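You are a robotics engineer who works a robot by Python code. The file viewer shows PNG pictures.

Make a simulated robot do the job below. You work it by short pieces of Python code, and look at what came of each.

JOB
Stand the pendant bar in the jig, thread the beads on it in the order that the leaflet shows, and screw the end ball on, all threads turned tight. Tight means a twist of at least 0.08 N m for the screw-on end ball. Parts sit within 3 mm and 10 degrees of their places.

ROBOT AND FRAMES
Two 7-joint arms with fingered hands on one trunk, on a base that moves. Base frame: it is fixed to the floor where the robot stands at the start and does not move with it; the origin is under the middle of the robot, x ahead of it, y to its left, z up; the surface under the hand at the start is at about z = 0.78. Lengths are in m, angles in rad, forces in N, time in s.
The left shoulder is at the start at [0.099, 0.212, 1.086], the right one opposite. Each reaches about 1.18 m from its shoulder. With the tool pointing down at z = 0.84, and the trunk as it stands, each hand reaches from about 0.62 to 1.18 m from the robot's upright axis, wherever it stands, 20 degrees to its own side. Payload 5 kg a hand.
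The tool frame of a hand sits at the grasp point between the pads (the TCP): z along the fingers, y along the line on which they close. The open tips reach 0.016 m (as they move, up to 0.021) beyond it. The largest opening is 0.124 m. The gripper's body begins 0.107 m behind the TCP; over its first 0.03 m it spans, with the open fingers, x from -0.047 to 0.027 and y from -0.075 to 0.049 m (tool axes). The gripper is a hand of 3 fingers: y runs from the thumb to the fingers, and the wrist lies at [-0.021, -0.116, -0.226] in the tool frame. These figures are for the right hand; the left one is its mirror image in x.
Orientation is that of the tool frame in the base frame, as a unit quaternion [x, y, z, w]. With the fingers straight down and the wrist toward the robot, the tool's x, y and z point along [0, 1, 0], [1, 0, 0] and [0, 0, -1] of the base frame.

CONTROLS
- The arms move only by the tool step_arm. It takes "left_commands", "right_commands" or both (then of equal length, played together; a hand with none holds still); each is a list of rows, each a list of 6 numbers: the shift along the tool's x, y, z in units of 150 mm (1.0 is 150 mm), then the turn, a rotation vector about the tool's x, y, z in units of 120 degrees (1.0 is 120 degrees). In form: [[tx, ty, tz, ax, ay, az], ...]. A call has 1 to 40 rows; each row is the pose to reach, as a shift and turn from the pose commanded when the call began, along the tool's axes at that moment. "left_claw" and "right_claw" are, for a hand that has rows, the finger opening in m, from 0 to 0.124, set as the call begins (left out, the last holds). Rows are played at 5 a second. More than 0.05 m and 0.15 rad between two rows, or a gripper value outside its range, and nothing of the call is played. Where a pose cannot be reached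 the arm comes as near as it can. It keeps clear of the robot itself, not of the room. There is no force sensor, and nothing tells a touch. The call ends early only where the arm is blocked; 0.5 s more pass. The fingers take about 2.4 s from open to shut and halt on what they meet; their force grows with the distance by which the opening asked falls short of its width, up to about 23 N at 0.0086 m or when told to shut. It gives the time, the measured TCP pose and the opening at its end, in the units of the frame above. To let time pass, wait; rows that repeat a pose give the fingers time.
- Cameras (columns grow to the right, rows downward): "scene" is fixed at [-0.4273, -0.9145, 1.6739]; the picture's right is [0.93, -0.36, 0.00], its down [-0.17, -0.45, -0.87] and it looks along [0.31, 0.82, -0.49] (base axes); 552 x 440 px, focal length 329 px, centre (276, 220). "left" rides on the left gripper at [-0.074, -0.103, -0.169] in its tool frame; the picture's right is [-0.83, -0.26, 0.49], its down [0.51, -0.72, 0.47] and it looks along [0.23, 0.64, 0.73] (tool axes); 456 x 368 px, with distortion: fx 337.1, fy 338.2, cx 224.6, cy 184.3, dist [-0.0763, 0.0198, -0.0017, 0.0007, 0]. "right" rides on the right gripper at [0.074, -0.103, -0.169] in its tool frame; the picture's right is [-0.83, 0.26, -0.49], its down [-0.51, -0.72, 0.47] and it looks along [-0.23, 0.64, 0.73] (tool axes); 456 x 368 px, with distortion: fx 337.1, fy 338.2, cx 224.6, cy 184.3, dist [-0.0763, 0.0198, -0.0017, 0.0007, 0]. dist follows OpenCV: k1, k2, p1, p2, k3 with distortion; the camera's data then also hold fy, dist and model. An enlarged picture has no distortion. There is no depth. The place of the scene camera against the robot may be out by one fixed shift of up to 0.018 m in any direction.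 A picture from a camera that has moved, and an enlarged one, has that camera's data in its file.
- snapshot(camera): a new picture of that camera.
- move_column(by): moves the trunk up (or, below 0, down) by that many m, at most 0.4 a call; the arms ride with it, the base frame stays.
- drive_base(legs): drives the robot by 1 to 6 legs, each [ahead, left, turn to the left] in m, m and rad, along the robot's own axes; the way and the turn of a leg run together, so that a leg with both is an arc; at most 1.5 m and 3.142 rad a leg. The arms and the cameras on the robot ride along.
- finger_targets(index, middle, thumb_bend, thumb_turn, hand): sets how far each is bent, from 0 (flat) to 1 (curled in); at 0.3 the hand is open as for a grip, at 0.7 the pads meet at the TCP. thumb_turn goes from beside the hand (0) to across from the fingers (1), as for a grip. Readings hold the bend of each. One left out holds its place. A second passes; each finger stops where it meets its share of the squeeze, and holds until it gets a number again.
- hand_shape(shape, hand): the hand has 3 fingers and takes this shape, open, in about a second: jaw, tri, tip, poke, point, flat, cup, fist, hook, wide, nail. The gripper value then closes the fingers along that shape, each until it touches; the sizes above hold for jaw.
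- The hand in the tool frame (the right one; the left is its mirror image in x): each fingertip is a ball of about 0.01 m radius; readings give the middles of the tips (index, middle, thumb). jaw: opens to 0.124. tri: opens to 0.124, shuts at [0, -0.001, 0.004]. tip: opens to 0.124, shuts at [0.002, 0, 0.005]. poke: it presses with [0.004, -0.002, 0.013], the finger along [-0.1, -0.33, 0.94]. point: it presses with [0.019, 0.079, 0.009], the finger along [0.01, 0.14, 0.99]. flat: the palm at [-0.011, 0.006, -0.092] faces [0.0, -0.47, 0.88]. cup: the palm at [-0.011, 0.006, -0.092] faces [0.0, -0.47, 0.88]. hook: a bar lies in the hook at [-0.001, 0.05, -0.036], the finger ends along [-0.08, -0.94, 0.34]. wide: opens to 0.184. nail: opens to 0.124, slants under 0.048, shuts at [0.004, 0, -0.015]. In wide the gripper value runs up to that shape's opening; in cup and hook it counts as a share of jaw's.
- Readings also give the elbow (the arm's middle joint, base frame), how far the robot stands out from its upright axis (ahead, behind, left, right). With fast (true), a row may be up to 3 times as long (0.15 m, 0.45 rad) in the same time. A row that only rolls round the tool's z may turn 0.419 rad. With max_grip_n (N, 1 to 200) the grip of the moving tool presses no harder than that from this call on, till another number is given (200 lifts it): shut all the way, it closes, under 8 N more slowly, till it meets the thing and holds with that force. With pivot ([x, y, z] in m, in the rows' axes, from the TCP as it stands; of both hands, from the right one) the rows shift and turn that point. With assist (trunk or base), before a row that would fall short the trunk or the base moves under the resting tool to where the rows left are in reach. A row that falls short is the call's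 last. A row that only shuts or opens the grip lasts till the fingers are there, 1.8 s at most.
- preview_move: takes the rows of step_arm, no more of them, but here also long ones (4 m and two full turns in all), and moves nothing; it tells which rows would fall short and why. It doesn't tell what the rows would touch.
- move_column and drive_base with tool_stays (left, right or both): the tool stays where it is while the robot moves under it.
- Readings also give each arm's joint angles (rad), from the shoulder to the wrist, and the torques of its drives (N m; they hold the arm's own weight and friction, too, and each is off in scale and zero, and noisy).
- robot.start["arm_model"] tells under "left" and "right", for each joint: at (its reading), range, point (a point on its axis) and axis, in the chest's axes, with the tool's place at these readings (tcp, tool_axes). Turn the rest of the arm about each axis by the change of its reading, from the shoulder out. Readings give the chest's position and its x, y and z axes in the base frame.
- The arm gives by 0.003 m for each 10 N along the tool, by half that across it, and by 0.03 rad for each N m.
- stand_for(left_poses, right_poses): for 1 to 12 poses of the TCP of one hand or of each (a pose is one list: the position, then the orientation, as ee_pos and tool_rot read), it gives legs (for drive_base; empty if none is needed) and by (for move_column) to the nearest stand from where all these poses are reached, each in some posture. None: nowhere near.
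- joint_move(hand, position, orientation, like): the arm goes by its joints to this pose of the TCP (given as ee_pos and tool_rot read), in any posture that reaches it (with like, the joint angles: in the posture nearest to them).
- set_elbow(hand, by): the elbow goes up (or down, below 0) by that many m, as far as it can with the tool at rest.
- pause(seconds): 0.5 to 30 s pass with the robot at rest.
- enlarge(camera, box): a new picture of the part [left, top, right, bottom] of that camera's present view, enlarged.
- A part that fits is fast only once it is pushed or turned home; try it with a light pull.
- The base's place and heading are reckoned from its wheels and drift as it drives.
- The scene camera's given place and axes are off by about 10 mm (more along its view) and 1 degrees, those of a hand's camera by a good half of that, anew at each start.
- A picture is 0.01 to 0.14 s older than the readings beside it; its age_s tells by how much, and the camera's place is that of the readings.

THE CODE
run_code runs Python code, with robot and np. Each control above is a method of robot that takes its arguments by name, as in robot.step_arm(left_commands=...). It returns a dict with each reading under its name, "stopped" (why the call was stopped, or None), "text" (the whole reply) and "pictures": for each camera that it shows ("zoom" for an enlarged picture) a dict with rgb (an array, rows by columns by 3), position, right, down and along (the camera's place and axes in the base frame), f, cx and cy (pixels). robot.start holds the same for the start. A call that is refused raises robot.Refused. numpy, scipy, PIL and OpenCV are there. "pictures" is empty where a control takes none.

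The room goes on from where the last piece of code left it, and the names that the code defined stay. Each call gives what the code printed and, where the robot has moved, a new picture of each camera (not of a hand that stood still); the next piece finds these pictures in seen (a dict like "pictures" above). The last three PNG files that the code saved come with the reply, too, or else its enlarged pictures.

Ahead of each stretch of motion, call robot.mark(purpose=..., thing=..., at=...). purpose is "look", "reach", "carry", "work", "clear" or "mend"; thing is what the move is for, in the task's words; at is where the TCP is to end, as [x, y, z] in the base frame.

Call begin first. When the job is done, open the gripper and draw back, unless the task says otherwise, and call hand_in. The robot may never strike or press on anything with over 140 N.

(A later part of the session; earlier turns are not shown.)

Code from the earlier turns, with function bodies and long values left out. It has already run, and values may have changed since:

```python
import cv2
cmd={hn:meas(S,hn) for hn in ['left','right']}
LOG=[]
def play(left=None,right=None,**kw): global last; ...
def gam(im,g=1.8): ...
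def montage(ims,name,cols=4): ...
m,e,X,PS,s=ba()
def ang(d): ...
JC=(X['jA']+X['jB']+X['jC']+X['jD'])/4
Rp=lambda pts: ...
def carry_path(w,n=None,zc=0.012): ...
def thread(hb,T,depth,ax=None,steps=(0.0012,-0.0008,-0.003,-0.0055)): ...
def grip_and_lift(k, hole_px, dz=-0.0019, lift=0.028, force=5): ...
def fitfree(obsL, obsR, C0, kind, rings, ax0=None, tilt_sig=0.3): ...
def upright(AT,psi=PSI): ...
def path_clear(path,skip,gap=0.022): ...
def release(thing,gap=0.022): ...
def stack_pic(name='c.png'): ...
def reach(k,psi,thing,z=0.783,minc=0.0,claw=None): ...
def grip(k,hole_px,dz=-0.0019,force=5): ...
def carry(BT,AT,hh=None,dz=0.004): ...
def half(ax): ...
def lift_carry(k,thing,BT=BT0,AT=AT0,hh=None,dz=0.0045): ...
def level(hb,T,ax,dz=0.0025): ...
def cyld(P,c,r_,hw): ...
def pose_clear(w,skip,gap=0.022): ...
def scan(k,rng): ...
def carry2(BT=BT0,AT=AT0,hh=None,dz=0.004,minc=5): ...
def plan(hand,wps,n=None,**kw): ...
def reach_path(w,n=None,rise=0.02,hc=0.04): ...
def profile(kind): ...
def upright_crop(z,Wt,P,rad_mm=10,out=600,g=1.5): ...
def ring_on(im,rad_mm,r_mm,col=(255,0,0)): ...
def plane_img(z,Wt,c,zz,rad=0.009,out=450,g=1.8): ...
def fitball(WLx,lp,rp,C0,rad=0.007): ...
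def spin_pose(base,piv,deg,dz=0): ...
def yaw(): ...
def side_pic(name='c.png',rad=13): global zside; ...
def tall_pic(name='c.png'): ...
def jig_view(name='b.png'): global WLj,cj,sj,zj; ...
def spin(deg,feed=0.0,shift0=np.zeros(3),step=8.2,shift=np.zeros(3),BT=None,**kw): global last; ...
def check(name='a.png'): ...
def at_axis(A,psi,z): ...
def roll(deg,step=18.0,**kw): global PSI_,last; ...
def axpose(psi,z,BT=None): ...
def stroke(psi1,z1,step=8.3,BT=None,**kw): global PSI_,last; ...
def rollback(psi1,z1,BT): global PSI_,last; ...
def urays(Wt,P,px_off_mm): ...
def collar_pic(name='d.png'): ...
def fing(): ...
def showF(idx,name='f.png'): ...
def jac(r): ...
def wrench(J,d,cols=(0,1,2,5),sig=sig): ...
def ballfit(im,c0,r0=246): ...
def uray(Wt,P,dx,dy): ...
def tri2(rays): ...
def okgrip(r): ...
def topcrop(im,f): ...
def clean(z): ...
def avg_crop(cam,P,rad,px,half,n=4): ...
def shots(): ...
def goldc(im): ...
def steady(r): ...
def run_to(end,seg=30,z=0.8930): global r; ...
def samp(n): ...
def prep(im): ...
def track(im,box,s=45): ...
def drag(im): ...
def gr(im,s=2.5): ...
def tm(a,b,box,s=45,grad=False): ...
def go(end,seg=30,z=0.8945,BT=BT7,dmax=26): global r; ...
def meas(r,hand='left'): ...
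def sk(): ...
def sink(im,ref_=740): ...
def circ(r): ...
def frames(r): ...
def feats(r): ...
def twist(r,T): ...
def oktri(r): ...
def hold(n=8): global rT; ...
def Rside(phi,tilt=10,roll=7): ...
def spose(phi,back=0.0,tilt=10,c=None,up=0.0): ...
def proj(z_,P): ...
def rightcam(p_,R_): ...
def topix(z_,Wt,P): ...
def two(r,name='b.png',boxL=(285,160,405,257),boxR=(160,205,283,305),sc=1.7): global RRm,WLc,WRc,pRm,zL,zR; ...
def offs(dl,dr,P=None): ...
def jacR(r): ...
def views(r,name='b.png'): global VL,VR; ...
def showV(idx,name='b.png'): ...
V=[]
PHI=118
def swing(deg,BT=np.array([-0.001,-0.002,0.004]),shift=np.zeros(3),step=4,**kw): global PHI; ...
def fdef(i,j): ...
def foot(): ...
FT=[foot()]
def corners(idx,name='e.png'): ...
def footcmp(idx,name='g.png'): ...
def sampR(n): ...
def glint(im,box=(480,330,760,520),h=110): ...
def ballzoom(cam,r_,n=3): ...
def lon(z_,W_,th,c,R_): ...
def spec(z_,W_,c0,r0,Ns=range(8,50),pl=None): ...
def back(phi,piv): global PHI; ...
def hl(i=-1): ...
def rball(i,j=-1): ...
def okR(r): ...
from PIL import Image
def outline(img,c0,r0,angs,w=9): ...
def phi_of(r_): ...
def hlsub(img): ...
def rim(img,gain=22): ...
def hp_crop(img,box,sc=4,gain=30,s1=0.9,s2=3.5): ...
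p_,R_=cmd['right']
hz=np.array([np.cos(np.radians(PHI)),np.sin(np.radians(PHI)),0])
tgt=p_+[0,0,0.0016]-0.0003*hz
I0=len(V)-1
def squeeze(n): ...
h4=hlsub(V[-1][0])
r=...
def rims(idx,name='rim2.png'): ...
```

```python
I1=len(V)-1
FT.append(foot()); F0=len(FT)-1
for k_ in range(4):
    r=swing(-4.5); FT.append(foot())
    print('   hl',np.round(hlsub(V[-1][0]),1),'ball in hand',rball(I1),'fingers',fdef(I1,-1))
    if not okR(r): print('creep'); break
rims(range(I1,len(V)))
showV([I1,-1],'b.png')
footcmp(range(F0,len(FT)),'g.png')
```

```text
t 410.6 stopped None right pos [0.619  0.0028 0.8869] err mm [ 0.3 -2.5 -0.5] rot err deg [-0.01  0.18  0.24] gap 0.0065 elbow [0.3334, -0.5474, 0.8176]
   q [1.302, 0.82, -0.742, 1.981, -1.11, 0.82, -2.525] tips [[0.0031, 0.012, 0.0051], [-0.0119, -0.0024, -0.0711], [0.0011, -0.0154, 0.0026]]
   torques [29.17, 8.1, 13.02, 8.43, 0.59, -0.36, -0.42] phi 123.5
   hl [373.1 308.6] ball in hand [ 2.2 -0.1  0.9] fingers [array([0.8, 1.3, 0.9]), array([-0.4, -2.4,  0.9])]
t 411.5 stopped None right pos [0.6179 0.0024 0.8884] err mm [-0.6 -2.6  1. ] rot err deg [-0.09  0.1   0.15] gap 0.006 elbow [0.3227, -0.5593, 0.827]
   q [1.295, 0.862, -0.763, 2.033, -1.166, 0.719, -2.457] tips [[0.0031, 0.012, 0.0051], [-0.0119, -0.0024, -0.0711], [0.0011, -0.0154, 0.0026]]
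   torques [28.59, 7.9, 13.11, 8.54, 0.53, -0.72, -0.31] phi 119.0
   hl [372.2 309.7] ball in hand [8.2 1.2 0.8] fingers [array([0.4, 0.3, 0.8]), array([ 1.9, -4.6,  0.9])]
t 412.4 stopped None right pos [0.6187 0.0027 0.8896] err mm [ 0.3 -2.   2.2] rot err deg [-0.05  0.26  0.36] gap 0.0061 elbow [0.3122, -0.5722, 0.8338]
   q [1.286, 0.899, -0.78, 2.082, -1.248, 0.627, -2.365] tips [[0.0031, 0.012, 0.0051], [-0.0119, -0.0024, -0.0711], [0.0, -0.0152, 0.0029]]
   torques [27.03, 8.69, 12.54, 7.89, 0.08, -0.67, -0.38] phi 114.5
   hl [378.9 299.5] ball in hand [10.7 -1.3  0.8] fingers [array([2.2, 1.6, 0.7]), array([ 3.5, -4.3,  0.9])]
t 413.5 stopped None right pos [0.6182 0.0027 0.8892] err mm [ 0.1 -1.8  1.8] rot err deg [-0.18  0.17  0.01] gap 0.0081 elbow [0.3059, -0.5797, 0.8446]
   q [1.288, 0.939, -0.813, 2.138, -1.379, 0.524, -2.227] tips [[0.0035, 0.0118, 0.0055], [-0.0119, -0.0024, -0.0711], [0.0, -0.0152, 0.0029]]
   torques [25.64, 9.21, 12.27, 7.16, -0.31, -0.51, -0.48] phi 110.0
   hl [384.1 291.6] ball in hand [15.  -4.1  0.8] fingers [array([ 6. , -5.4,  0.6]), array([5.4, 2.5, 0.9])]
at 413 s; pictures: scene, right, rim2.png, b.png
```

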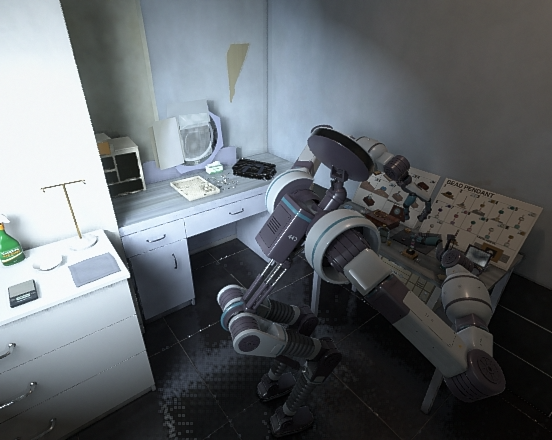

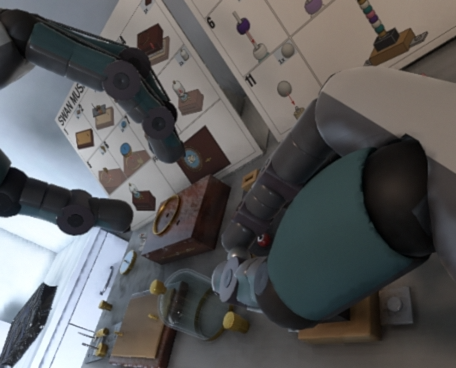

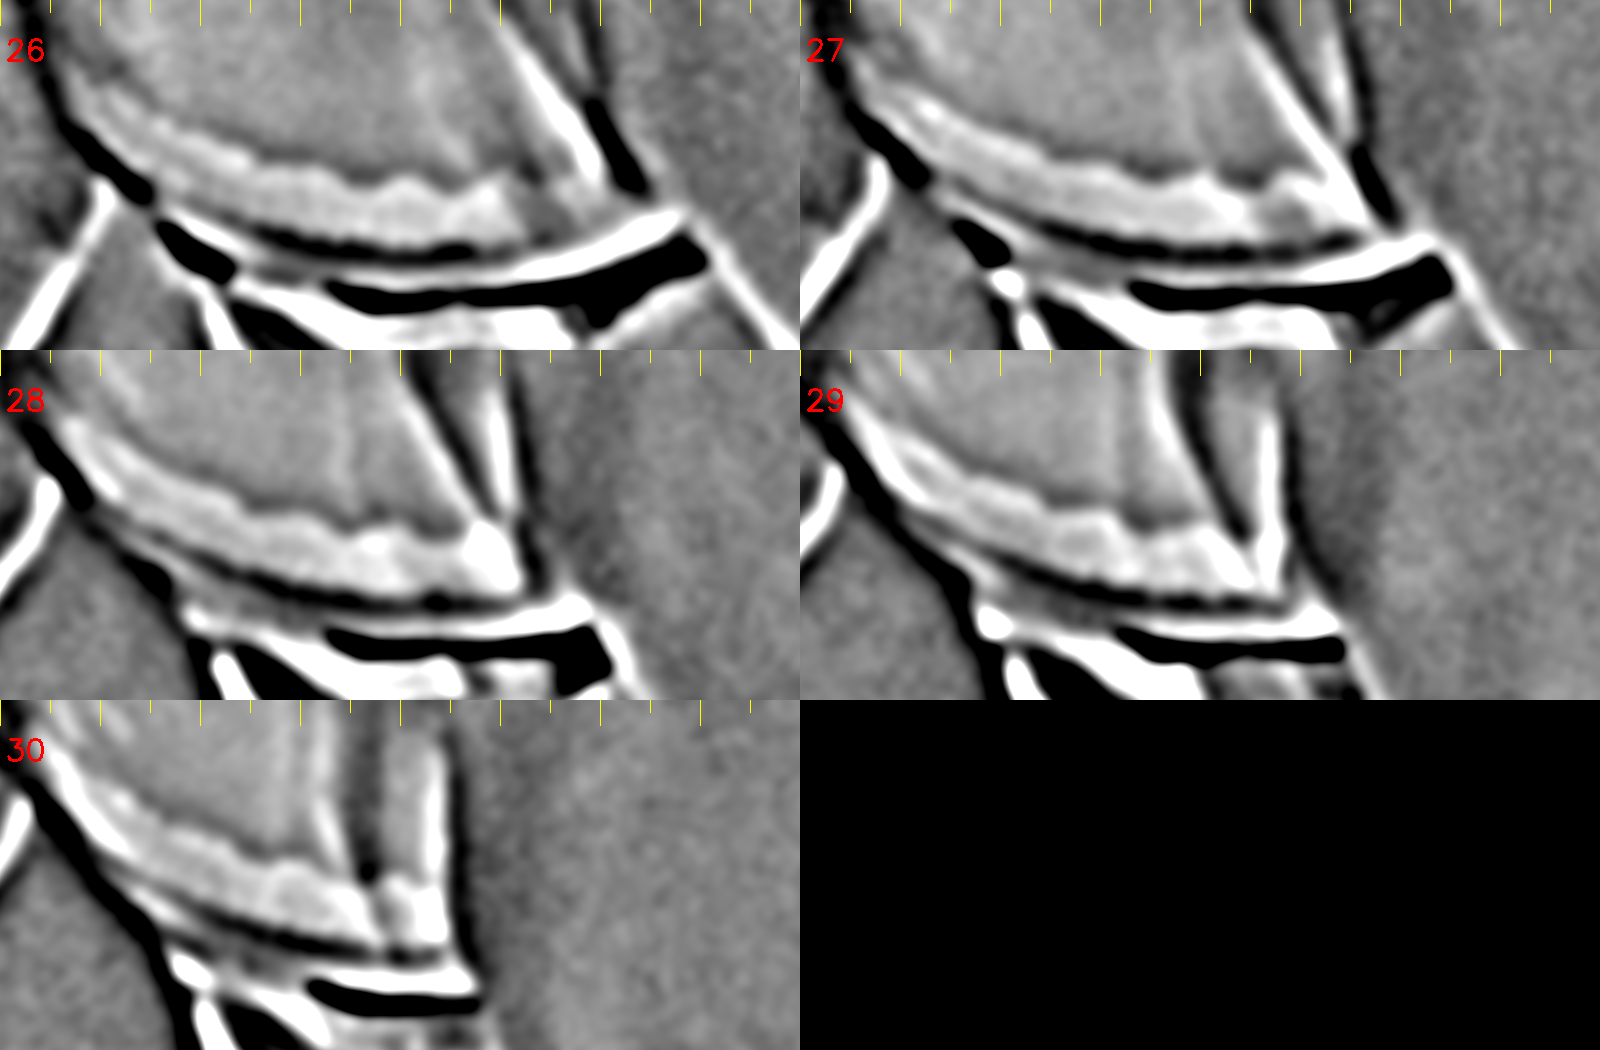

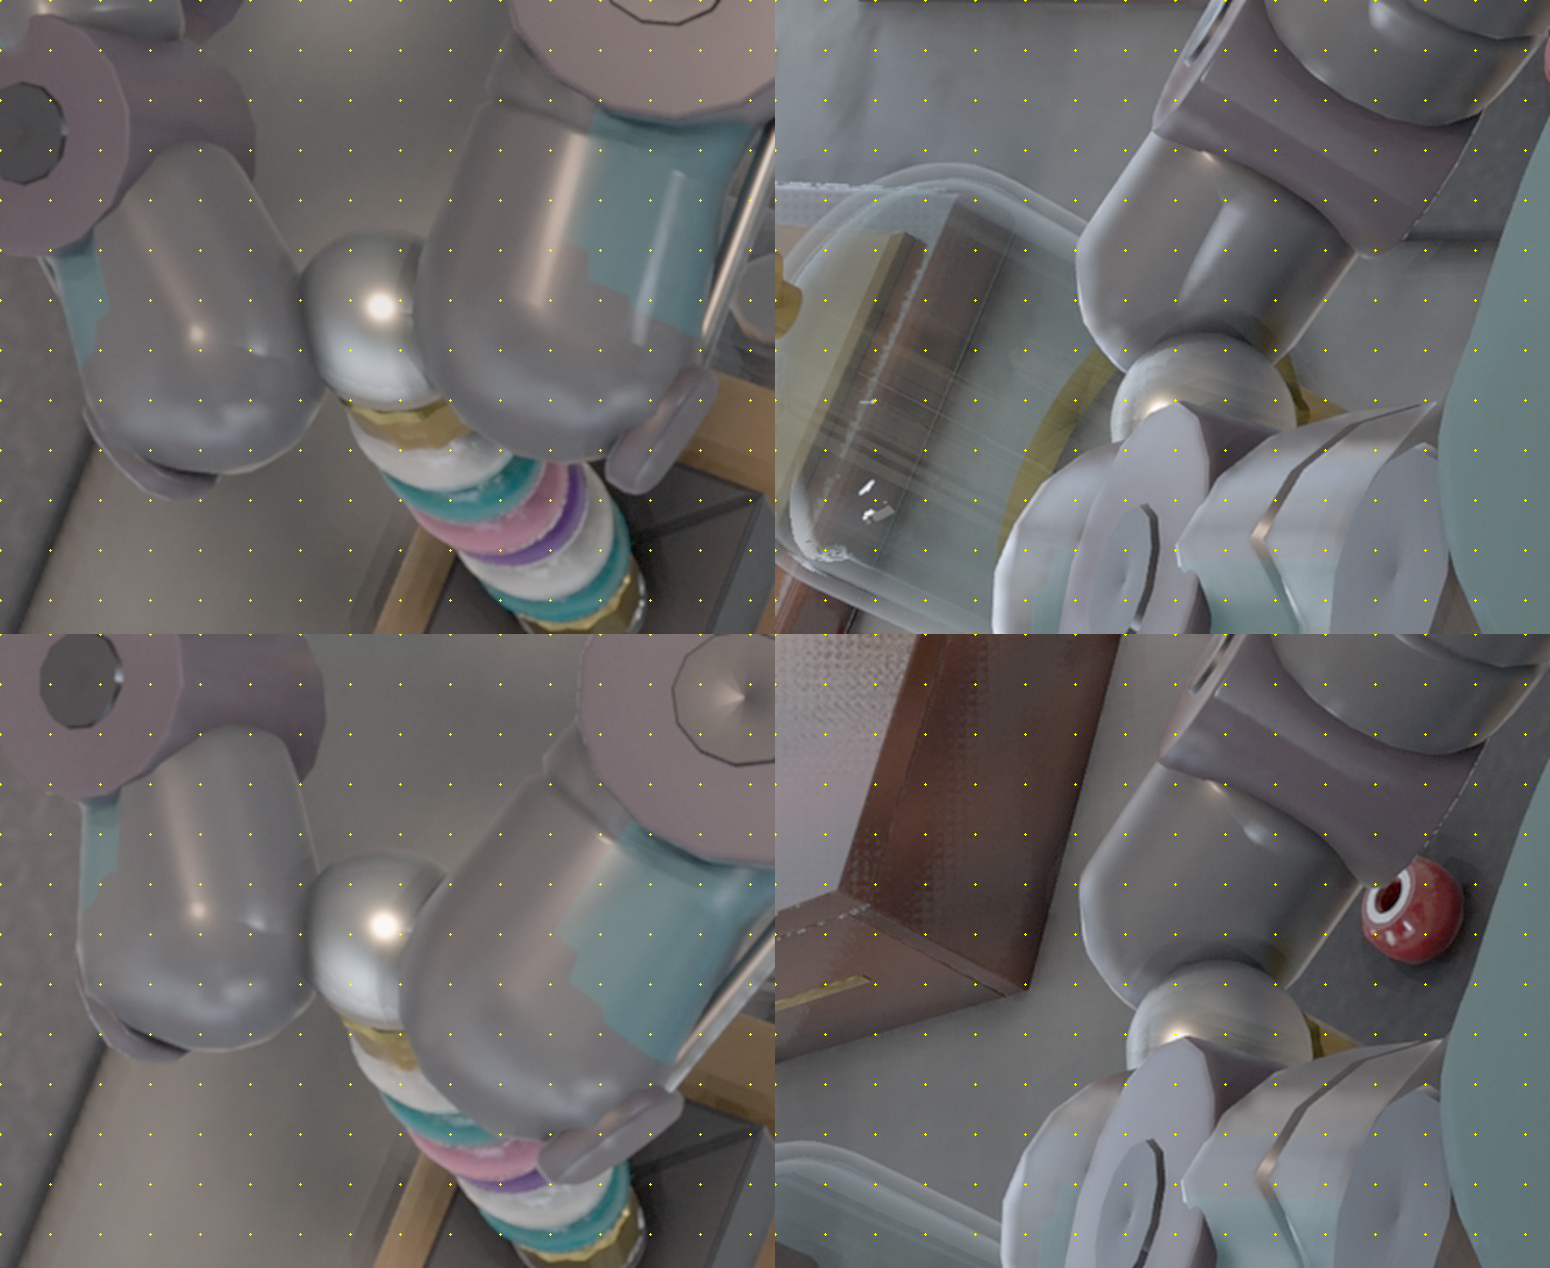

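View /workdir/runs/start0/g.png

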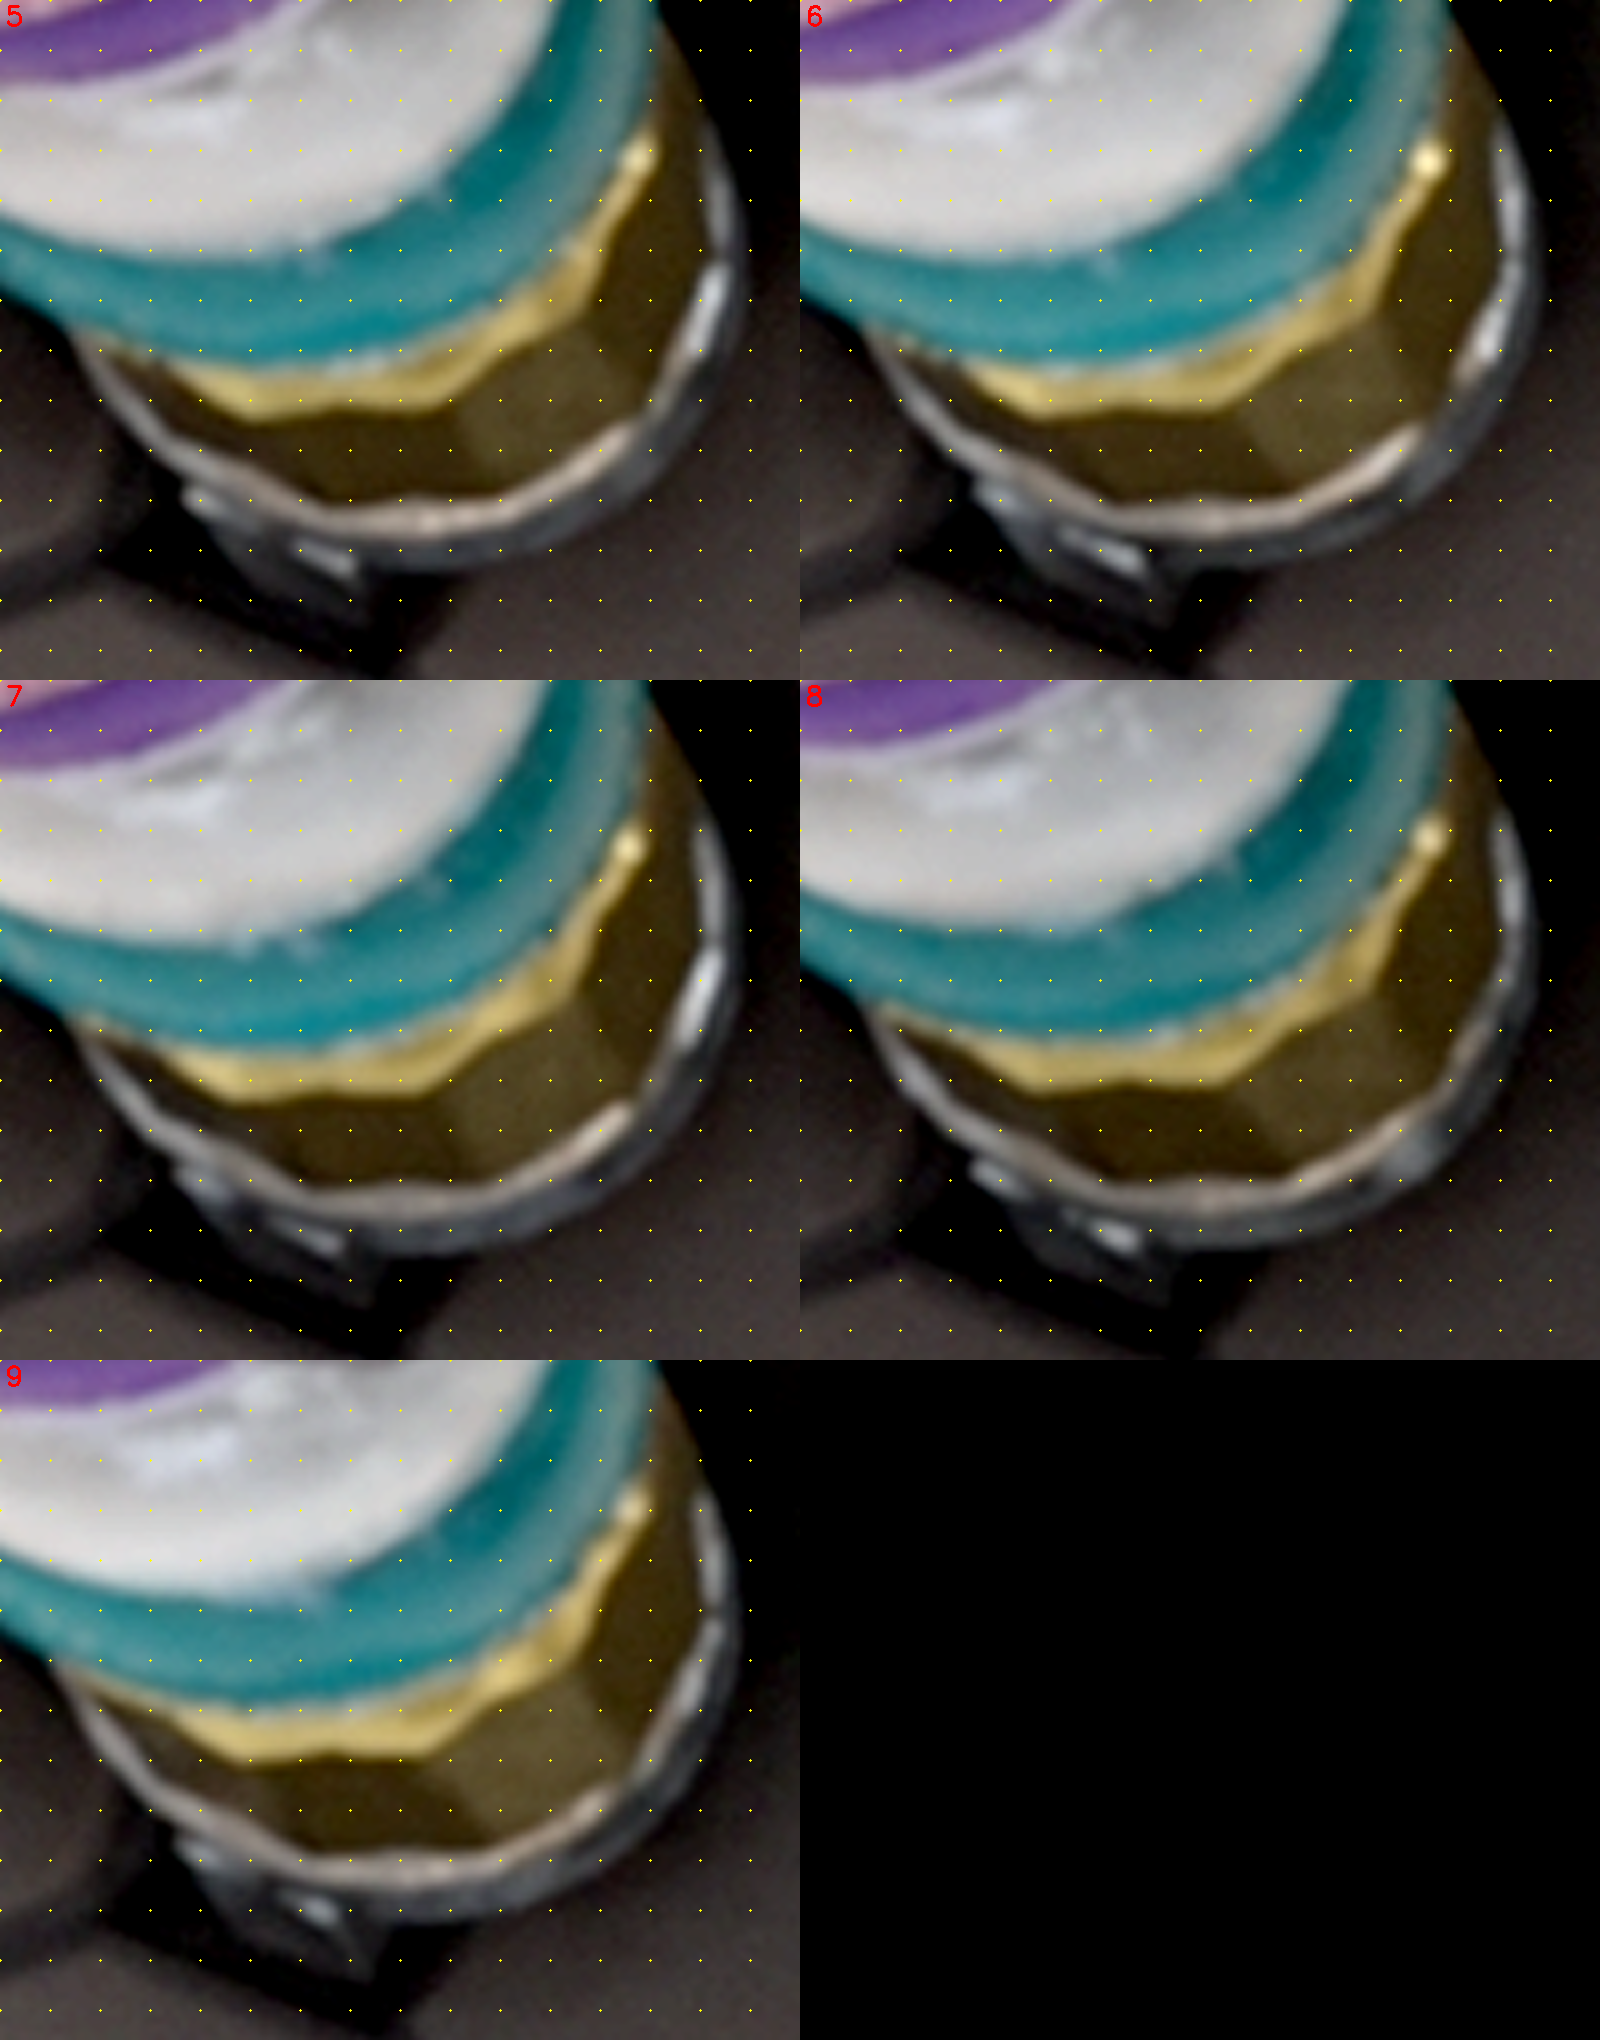

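```python
for i,n_ in zip(range(21,31),(4,6.5,8,10,12.5,15,15,15,15,15)):
    a_,b_=fdef(21,i); d_=(a_[:2]-b_[:2])
    print(i,n_,a_,b_,'closing mm',np.round(d_@np.array([-0.26,0.72])/(0.26**2+0.72**2)/12.5,2))
for i,n_ in zip(range(5,13),(4,8,12,12,12,12,12,12)):
    a_,b_=fdef(21,i); d_=(a_[:2]-b_[:2])
    print(i,n_,a_,b_,'closing mm',np.round(d_@np.array([-0.26,0.72])/(0.26**2+0.72**2)/12.5,2))
for r_ in LOG[-11:]: print(r_['clock'],r_['right_bend'],r_['right_finger_gap'])
print([l for l in LOG[-1]['text'].split('\n') if not l.startswith(('left','right_j'))][:30])
```

```text
21 4 [0. 0. 1.] [-0.  0.  1.] closing mm 0.0
22 6.5 [-4.7 14.2  0.9] [ 1.2 -7.1  1. ] closing mm 2.3
23 8 [-4.8 16.3  0.9] [  2. -14.   1.] closing mm 3.22
24 10 [-7.7 15.3  1. ] [  3.1 -23.9   0.9] closing mm 4.24
25 12.5 [-4.  16.3  0.9] [  1.1 -16.3   1. ] closing mm 3.39
26 15 [-7.1 20.2  0.9] [  0.3 -16.4   1. ] closing mm 3.86
27 15 [-7.3 21.3  0.9] [  0.2 -19.1   0.9] closing mm 4.24
28 15 [-7.3 20.1  0.8] [  2.4 -21.1   0.9] closing mm 4.39
29 15 [-5.6 22.   0.7] [  4.3 -20.8   0.9] closing mm 4.56
30 15 [-1.8 16.   0.5] [  6.1 -15.2   0.9] closing mm 3.35
5 4 [-8.9 18.1  0.8] [ 2.7 -1.1  0.8] closing mm 2.3
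6 8 [-5.7 21.8  0.8] [3.1 0.1 0.9] closing mm 2.45
7 12 [-6.7 23.5  0.8] [  3.6 -11.3   0.8] closing mm 3.79
8 12 [-16.9  16.    0.6] [  1.9 -19.5   0.9] closing mm 4.16
9 12 [-6.8 23.8  0.6] [  5.9 -28.8   0.8] closing mm 5.62
10 12 [-7.3 21.3  0.6] [ 10.1 -34.4   0.8] closing mm 6.09
11 12 [-9.1 21.   0.5] [ 11.1 -28.5   0.8] closing mm 5.58
12 12 [-8.2 24.   0.5] [  4.3 -16.1   0.8] closing mm 4.39
403.8 [0.6, 0.93, 0.6, 1.0] 0.0297
405.3 [0.67, 0.95, 0.66, 1.0] 0.0102
406.2 [0.67, 1.0, 0.66, 1.0] 0.0074
407.9 [0.67, 1.0, 0.67, 1.0] 0.0071
408.6 [0.68, 1.0, 0.67, 1.0] 0.007
408.9 [0.67, 1.0, 0.67, 1.0] 0.0069
409.6 [0.67, 1.0, 0.67, 1.0] 0.0067
410.6 [0.67, 1.0, 0.67, 1.0] 0.0065
411.5 [0.67, 1.0, 0.67, 1.0] 0.006
412.4 [0.67, 1.0, 0.67, 1.0] 0.0061
413.5 [0.67, 1.0, 0.66, 1.0] 0.0081
['clock: 413.5', 'right_ee_pos: [0.6182, 0.0027, 0.8892]', 'right_tool_rot: [0.478, 0.599, 0.334, -0.548]', 'right_finger_gap: 0.0081', 'right_shape: tip', 'right_bend: [0.67, 1.0, 0.66, 1.0]', 'right_fingertips: [[0.0035, 0.0118, 0.0055], [-0.0119, -0.0024, -0.0711], [0.0, -0.0152, 0.0029]]', 'right_elbow: [0.3059, -0.5797, 0.8446]', "right joints allow a turn about the tool's z of: [6.283, -0.524]", 'trunk travel left (down, up): [-0.261, 0.302]', 'robot x, y, heading: [-0.002, 0.0005, 0.002]', 'stands out: [0.721, 0.299, 0.63, 0.676]', 'chest position: [0.0852, 0.0006, 1.0845]', 'chest axes: [[0.8006, 0.0, -0.5992], [0.0, 1.0, 0.0], [0.5992, 0.0001, 0.8006]]']
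at 413 s; pictures: none, as the robot has not moved
```

```python
def gauge(i=-1):
    a_,b_=fdef(21,i); return round(float((a_[:2]-b_[:2])@np.array([-0.26,0.72])/(0.26**2+0.72**2)/12.5),2)
I2=len(V)-1
r=swing(-4,shift=np.array([0.0003,0.0012,-0.0015]),right_claw=0.0,max_grip_n=19); FT.append(foot())
print('   hl',np.round(hlsub(V[-1][0]),1),'ball in hand',rball(I1),'gauge',gauge())
rims([I1,I2,len(V)-1]); showV([I2,-1],'b.png')
```

```text
t 414.3 stopped None right pos [0.6142 0.0036 0.894 ] err mm [-4.  -1.8  8.1] rot err deg [ 0.02 -0.48  0.02] gap 0.0053 elbow [0.3008, -0.5908, 0.8529]
   q [1.299, 0.969, -0.843, 2.185, -1.539, 0.45, -2.056] tips [[0.0068, -0.0058, -0.0016], [-0.0119, -0.0024, -0.0711], [-0.0079, -0.0031, -0.0006]]
   torques [15.68, 12.77, 4.4, -1.59, -2.26, 2.51, -1.0] phi 106.0
Traceback (most recent call last):
  File "code250", line 5, in <module>
    print('   hl',np.round(hlsub(V[-1][0]),1),'ball in hand',rball(I1),'gauge',gauge())
                           ~~~~~^^^^^^^^^^
  File "code241", line 8, in hlsub
    w_=g_[j-14:j+15,k-14:k+15]; w_=np.clip(w_-(w_.max()-25),0,None)
                                               ~~~~~~^^
ValueError: zero-size array to reduction operation maximum which has no identity
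at 414 s; pictures: scene, right, 1145_zoom.png, 1146_zoom.png, 1147_zoom.png
```

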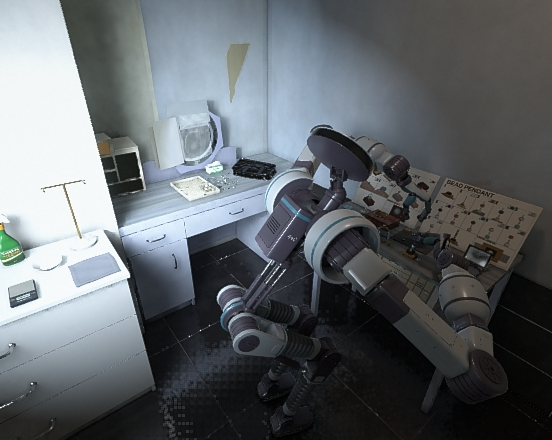

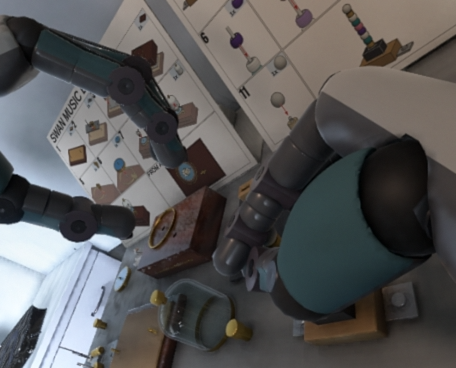

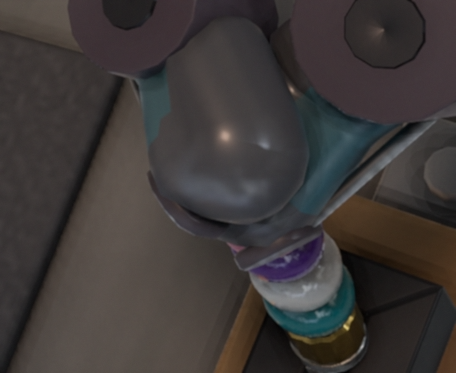

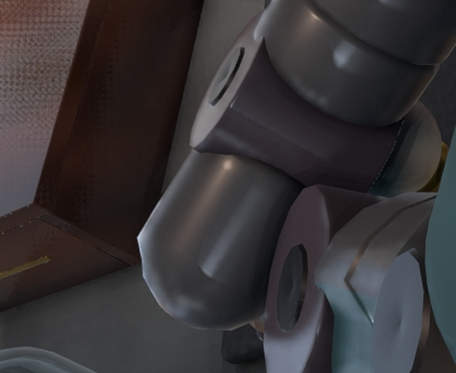

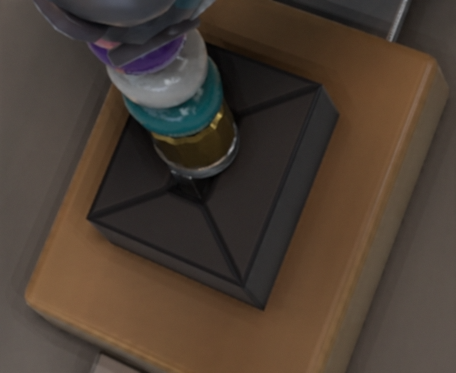

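```python
im=upright_crop(robot.enlarge(camera='scene',box=[394,218,438,255])['pictures']['zoom'],PS['S'],JC+[0,0,0.052],65,900,1.7)
Image.fromarray(np.asarray(im)).save('a.png')
zl=robot.enlarge(camera='left',box=[270,170,400,300])['pictures']['zoom']['rgb']; zr=robot.enlarge(camera='right',box=[195,190,325,320])['pictures']['zoom']['rgb']
montage([cv2.resize(gam(z_,1.8),None,fx=2,fy=2,interpolation=cv2.INTER_CUBIC) for z_ in (zl,zr)],'b.png',2)
print(r['text'])
```

```text
clock: 414.3
left_ee_pos: [0.641, 0.0558, 0.9533]
left_tool_rot: [0.839, 0.545, 0.001, -0.001]
left_finger_gap: 0.0377
left_shape: tri
left_bend: [0.58, 0.58, 0.57, 1.0]
left_fingertips: [[-0.0119, 0.0278, 0.0055], [0.0126, 0.0284, 0.0052], [0.0002, -0.0283, 0.0033]]
left_joint angles: [2.62, 0.848, -1.772, 2.244, 1.286, -1.143, 1.086]
left_joint torques: [32.2, -6.07, 16.11, -2.79, -0.92, 0.94, 0.26]
left_elbow: [0.418, 0.548, 1.2023]
right_ee_pos: [0.6142, 0.0036, 0.894]
right_tool_rot: [0.496, 0.585, 0.357, -0.534]
right_finger_gap: 0.0053
right_shape: tip
right_bend: [0.74, 1.0, 0.73, 1.0]
right_fingertips: [[0.0068, -0.0058, -0.0016], [-0.0119, -0.0024, -0.0711], [-0.0079, -0.0031, -0.0006]]
right_joint angles: [1.299, 0.969, -0.843, 2.185, -1.539, 0.45, -2.056]
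right_joint torques: [15.68, 12.77, 4.4, -1.59, -2.26, 2.51, -1.0]
right_elbow: [0.3008, -0.5908, 0.8529]
right joints allow a turn about the tool's z of: [6.283, -0.524]
trunk travel left (down, up): [-0.261, 0.302]
robot x, y, heading: [-0.002, 0.0005, 0.002]
stands out: [0.72, 0.3, 0.63, 0.683]
chest position: [0.0837, 0.0001, 1.0862]
chest axes: [[0.8018, 0.0, -0.5976], [0.0, 1.0, 0.0], [0.5976, 0.0, 0.8018]]
at 415 s; pictures: a.png, b.png
```

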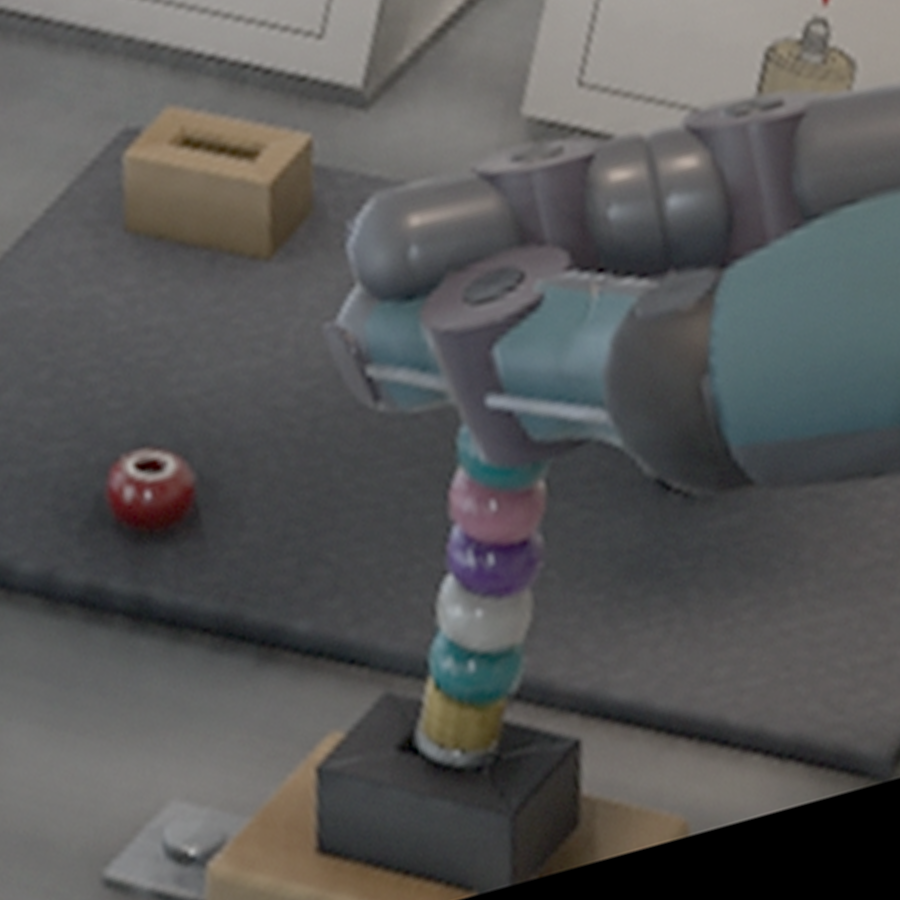

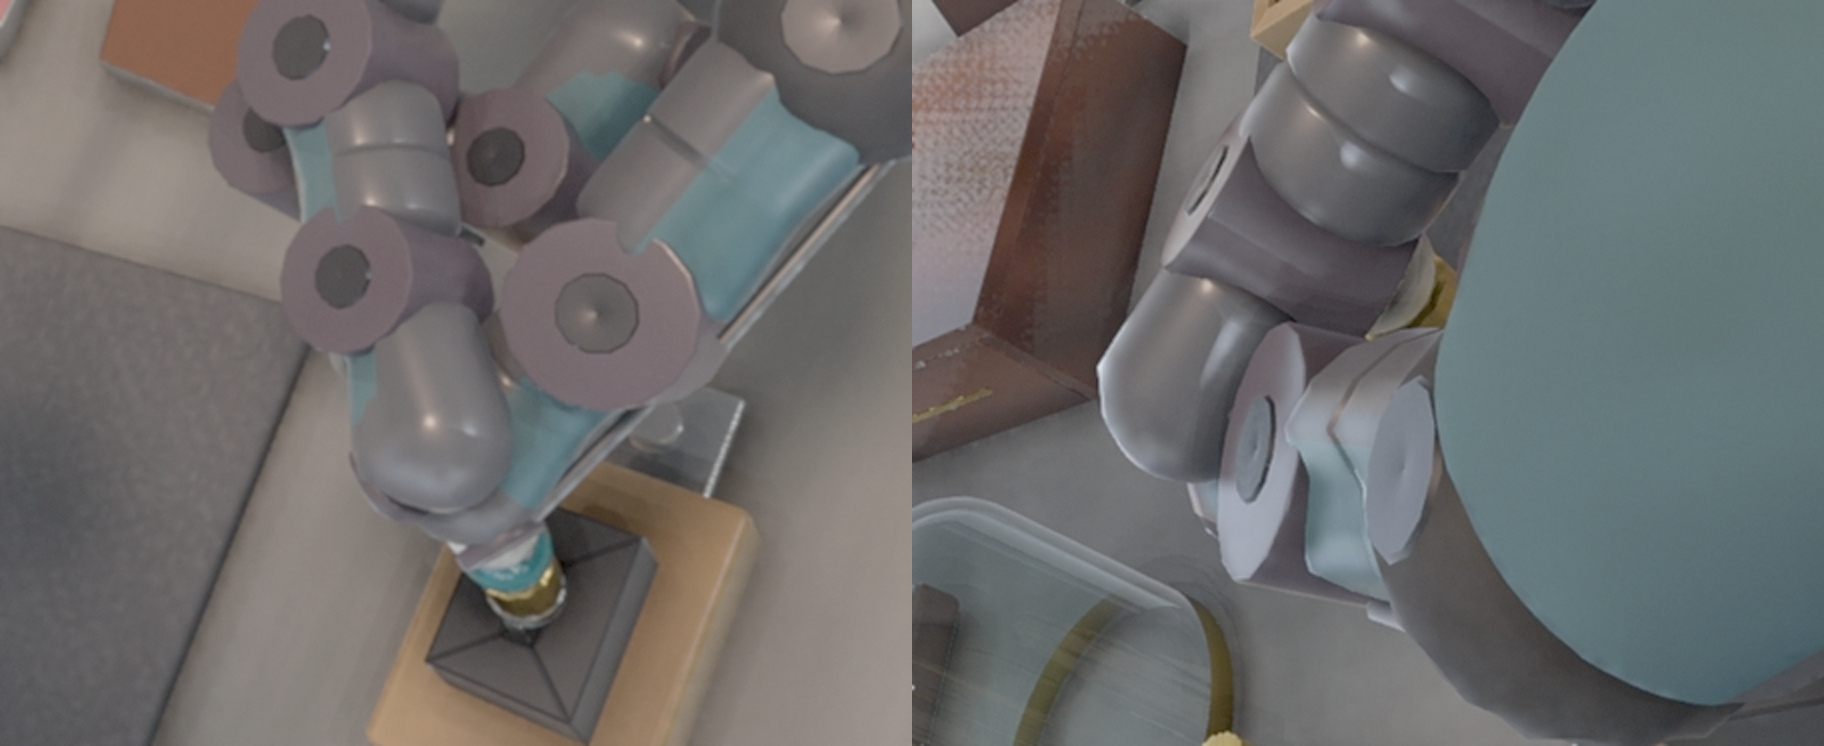

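```python
p_,R_=cmd['right']; PG=p_.copy()
tgt=p_+np.array([0,0,0.007])
robot.mark(purpose='mend',thing='pendant bar with end ball',at=[float(x) for x in tgt])
r=play(right=[(tgt,R_),(tgt,R_)],right_claw=0.032,max_grip_n=4)
views(r); showV([20,-1],'b.png'); FT.append(foot()); footcmp([F0,len(FT)-1],'g.png')
im=upright_crop(robot.enlarge(camera='scene',box=[398,228,432,255])['pictures']['zoom'],PS['S'],JC+[0,0,0.042],55,900,1.7)
Image.fromarray(np.asarray(im)).save('a.png'); print(hl(),r['right_joint torques'])
```

```text
t 415.8 stopped None right pos [0.6188 0.0054 0.8924] err mm [ 0.6 -0.  -0.5] rot err deg [-0.04 -0.01  0.11] gap 0.0344 elbow [0.2991, -0.59, 0.8523]
   q [1.3, 0.965, -0.843, 2.183, -1.541, 0.454, -2.047] tips [[0.0004, 0.0333, 0.0047], [-0.0132, -0.0043, -0.0571], [-0.0003, -0.0266, 0.0039]]
[311 233] [26.08, 9.0, 13.46, 7.46, -0.07, -1.05, -0.34]
at 416 s; pictures: scene, right, b.png, g.png, a.png
```

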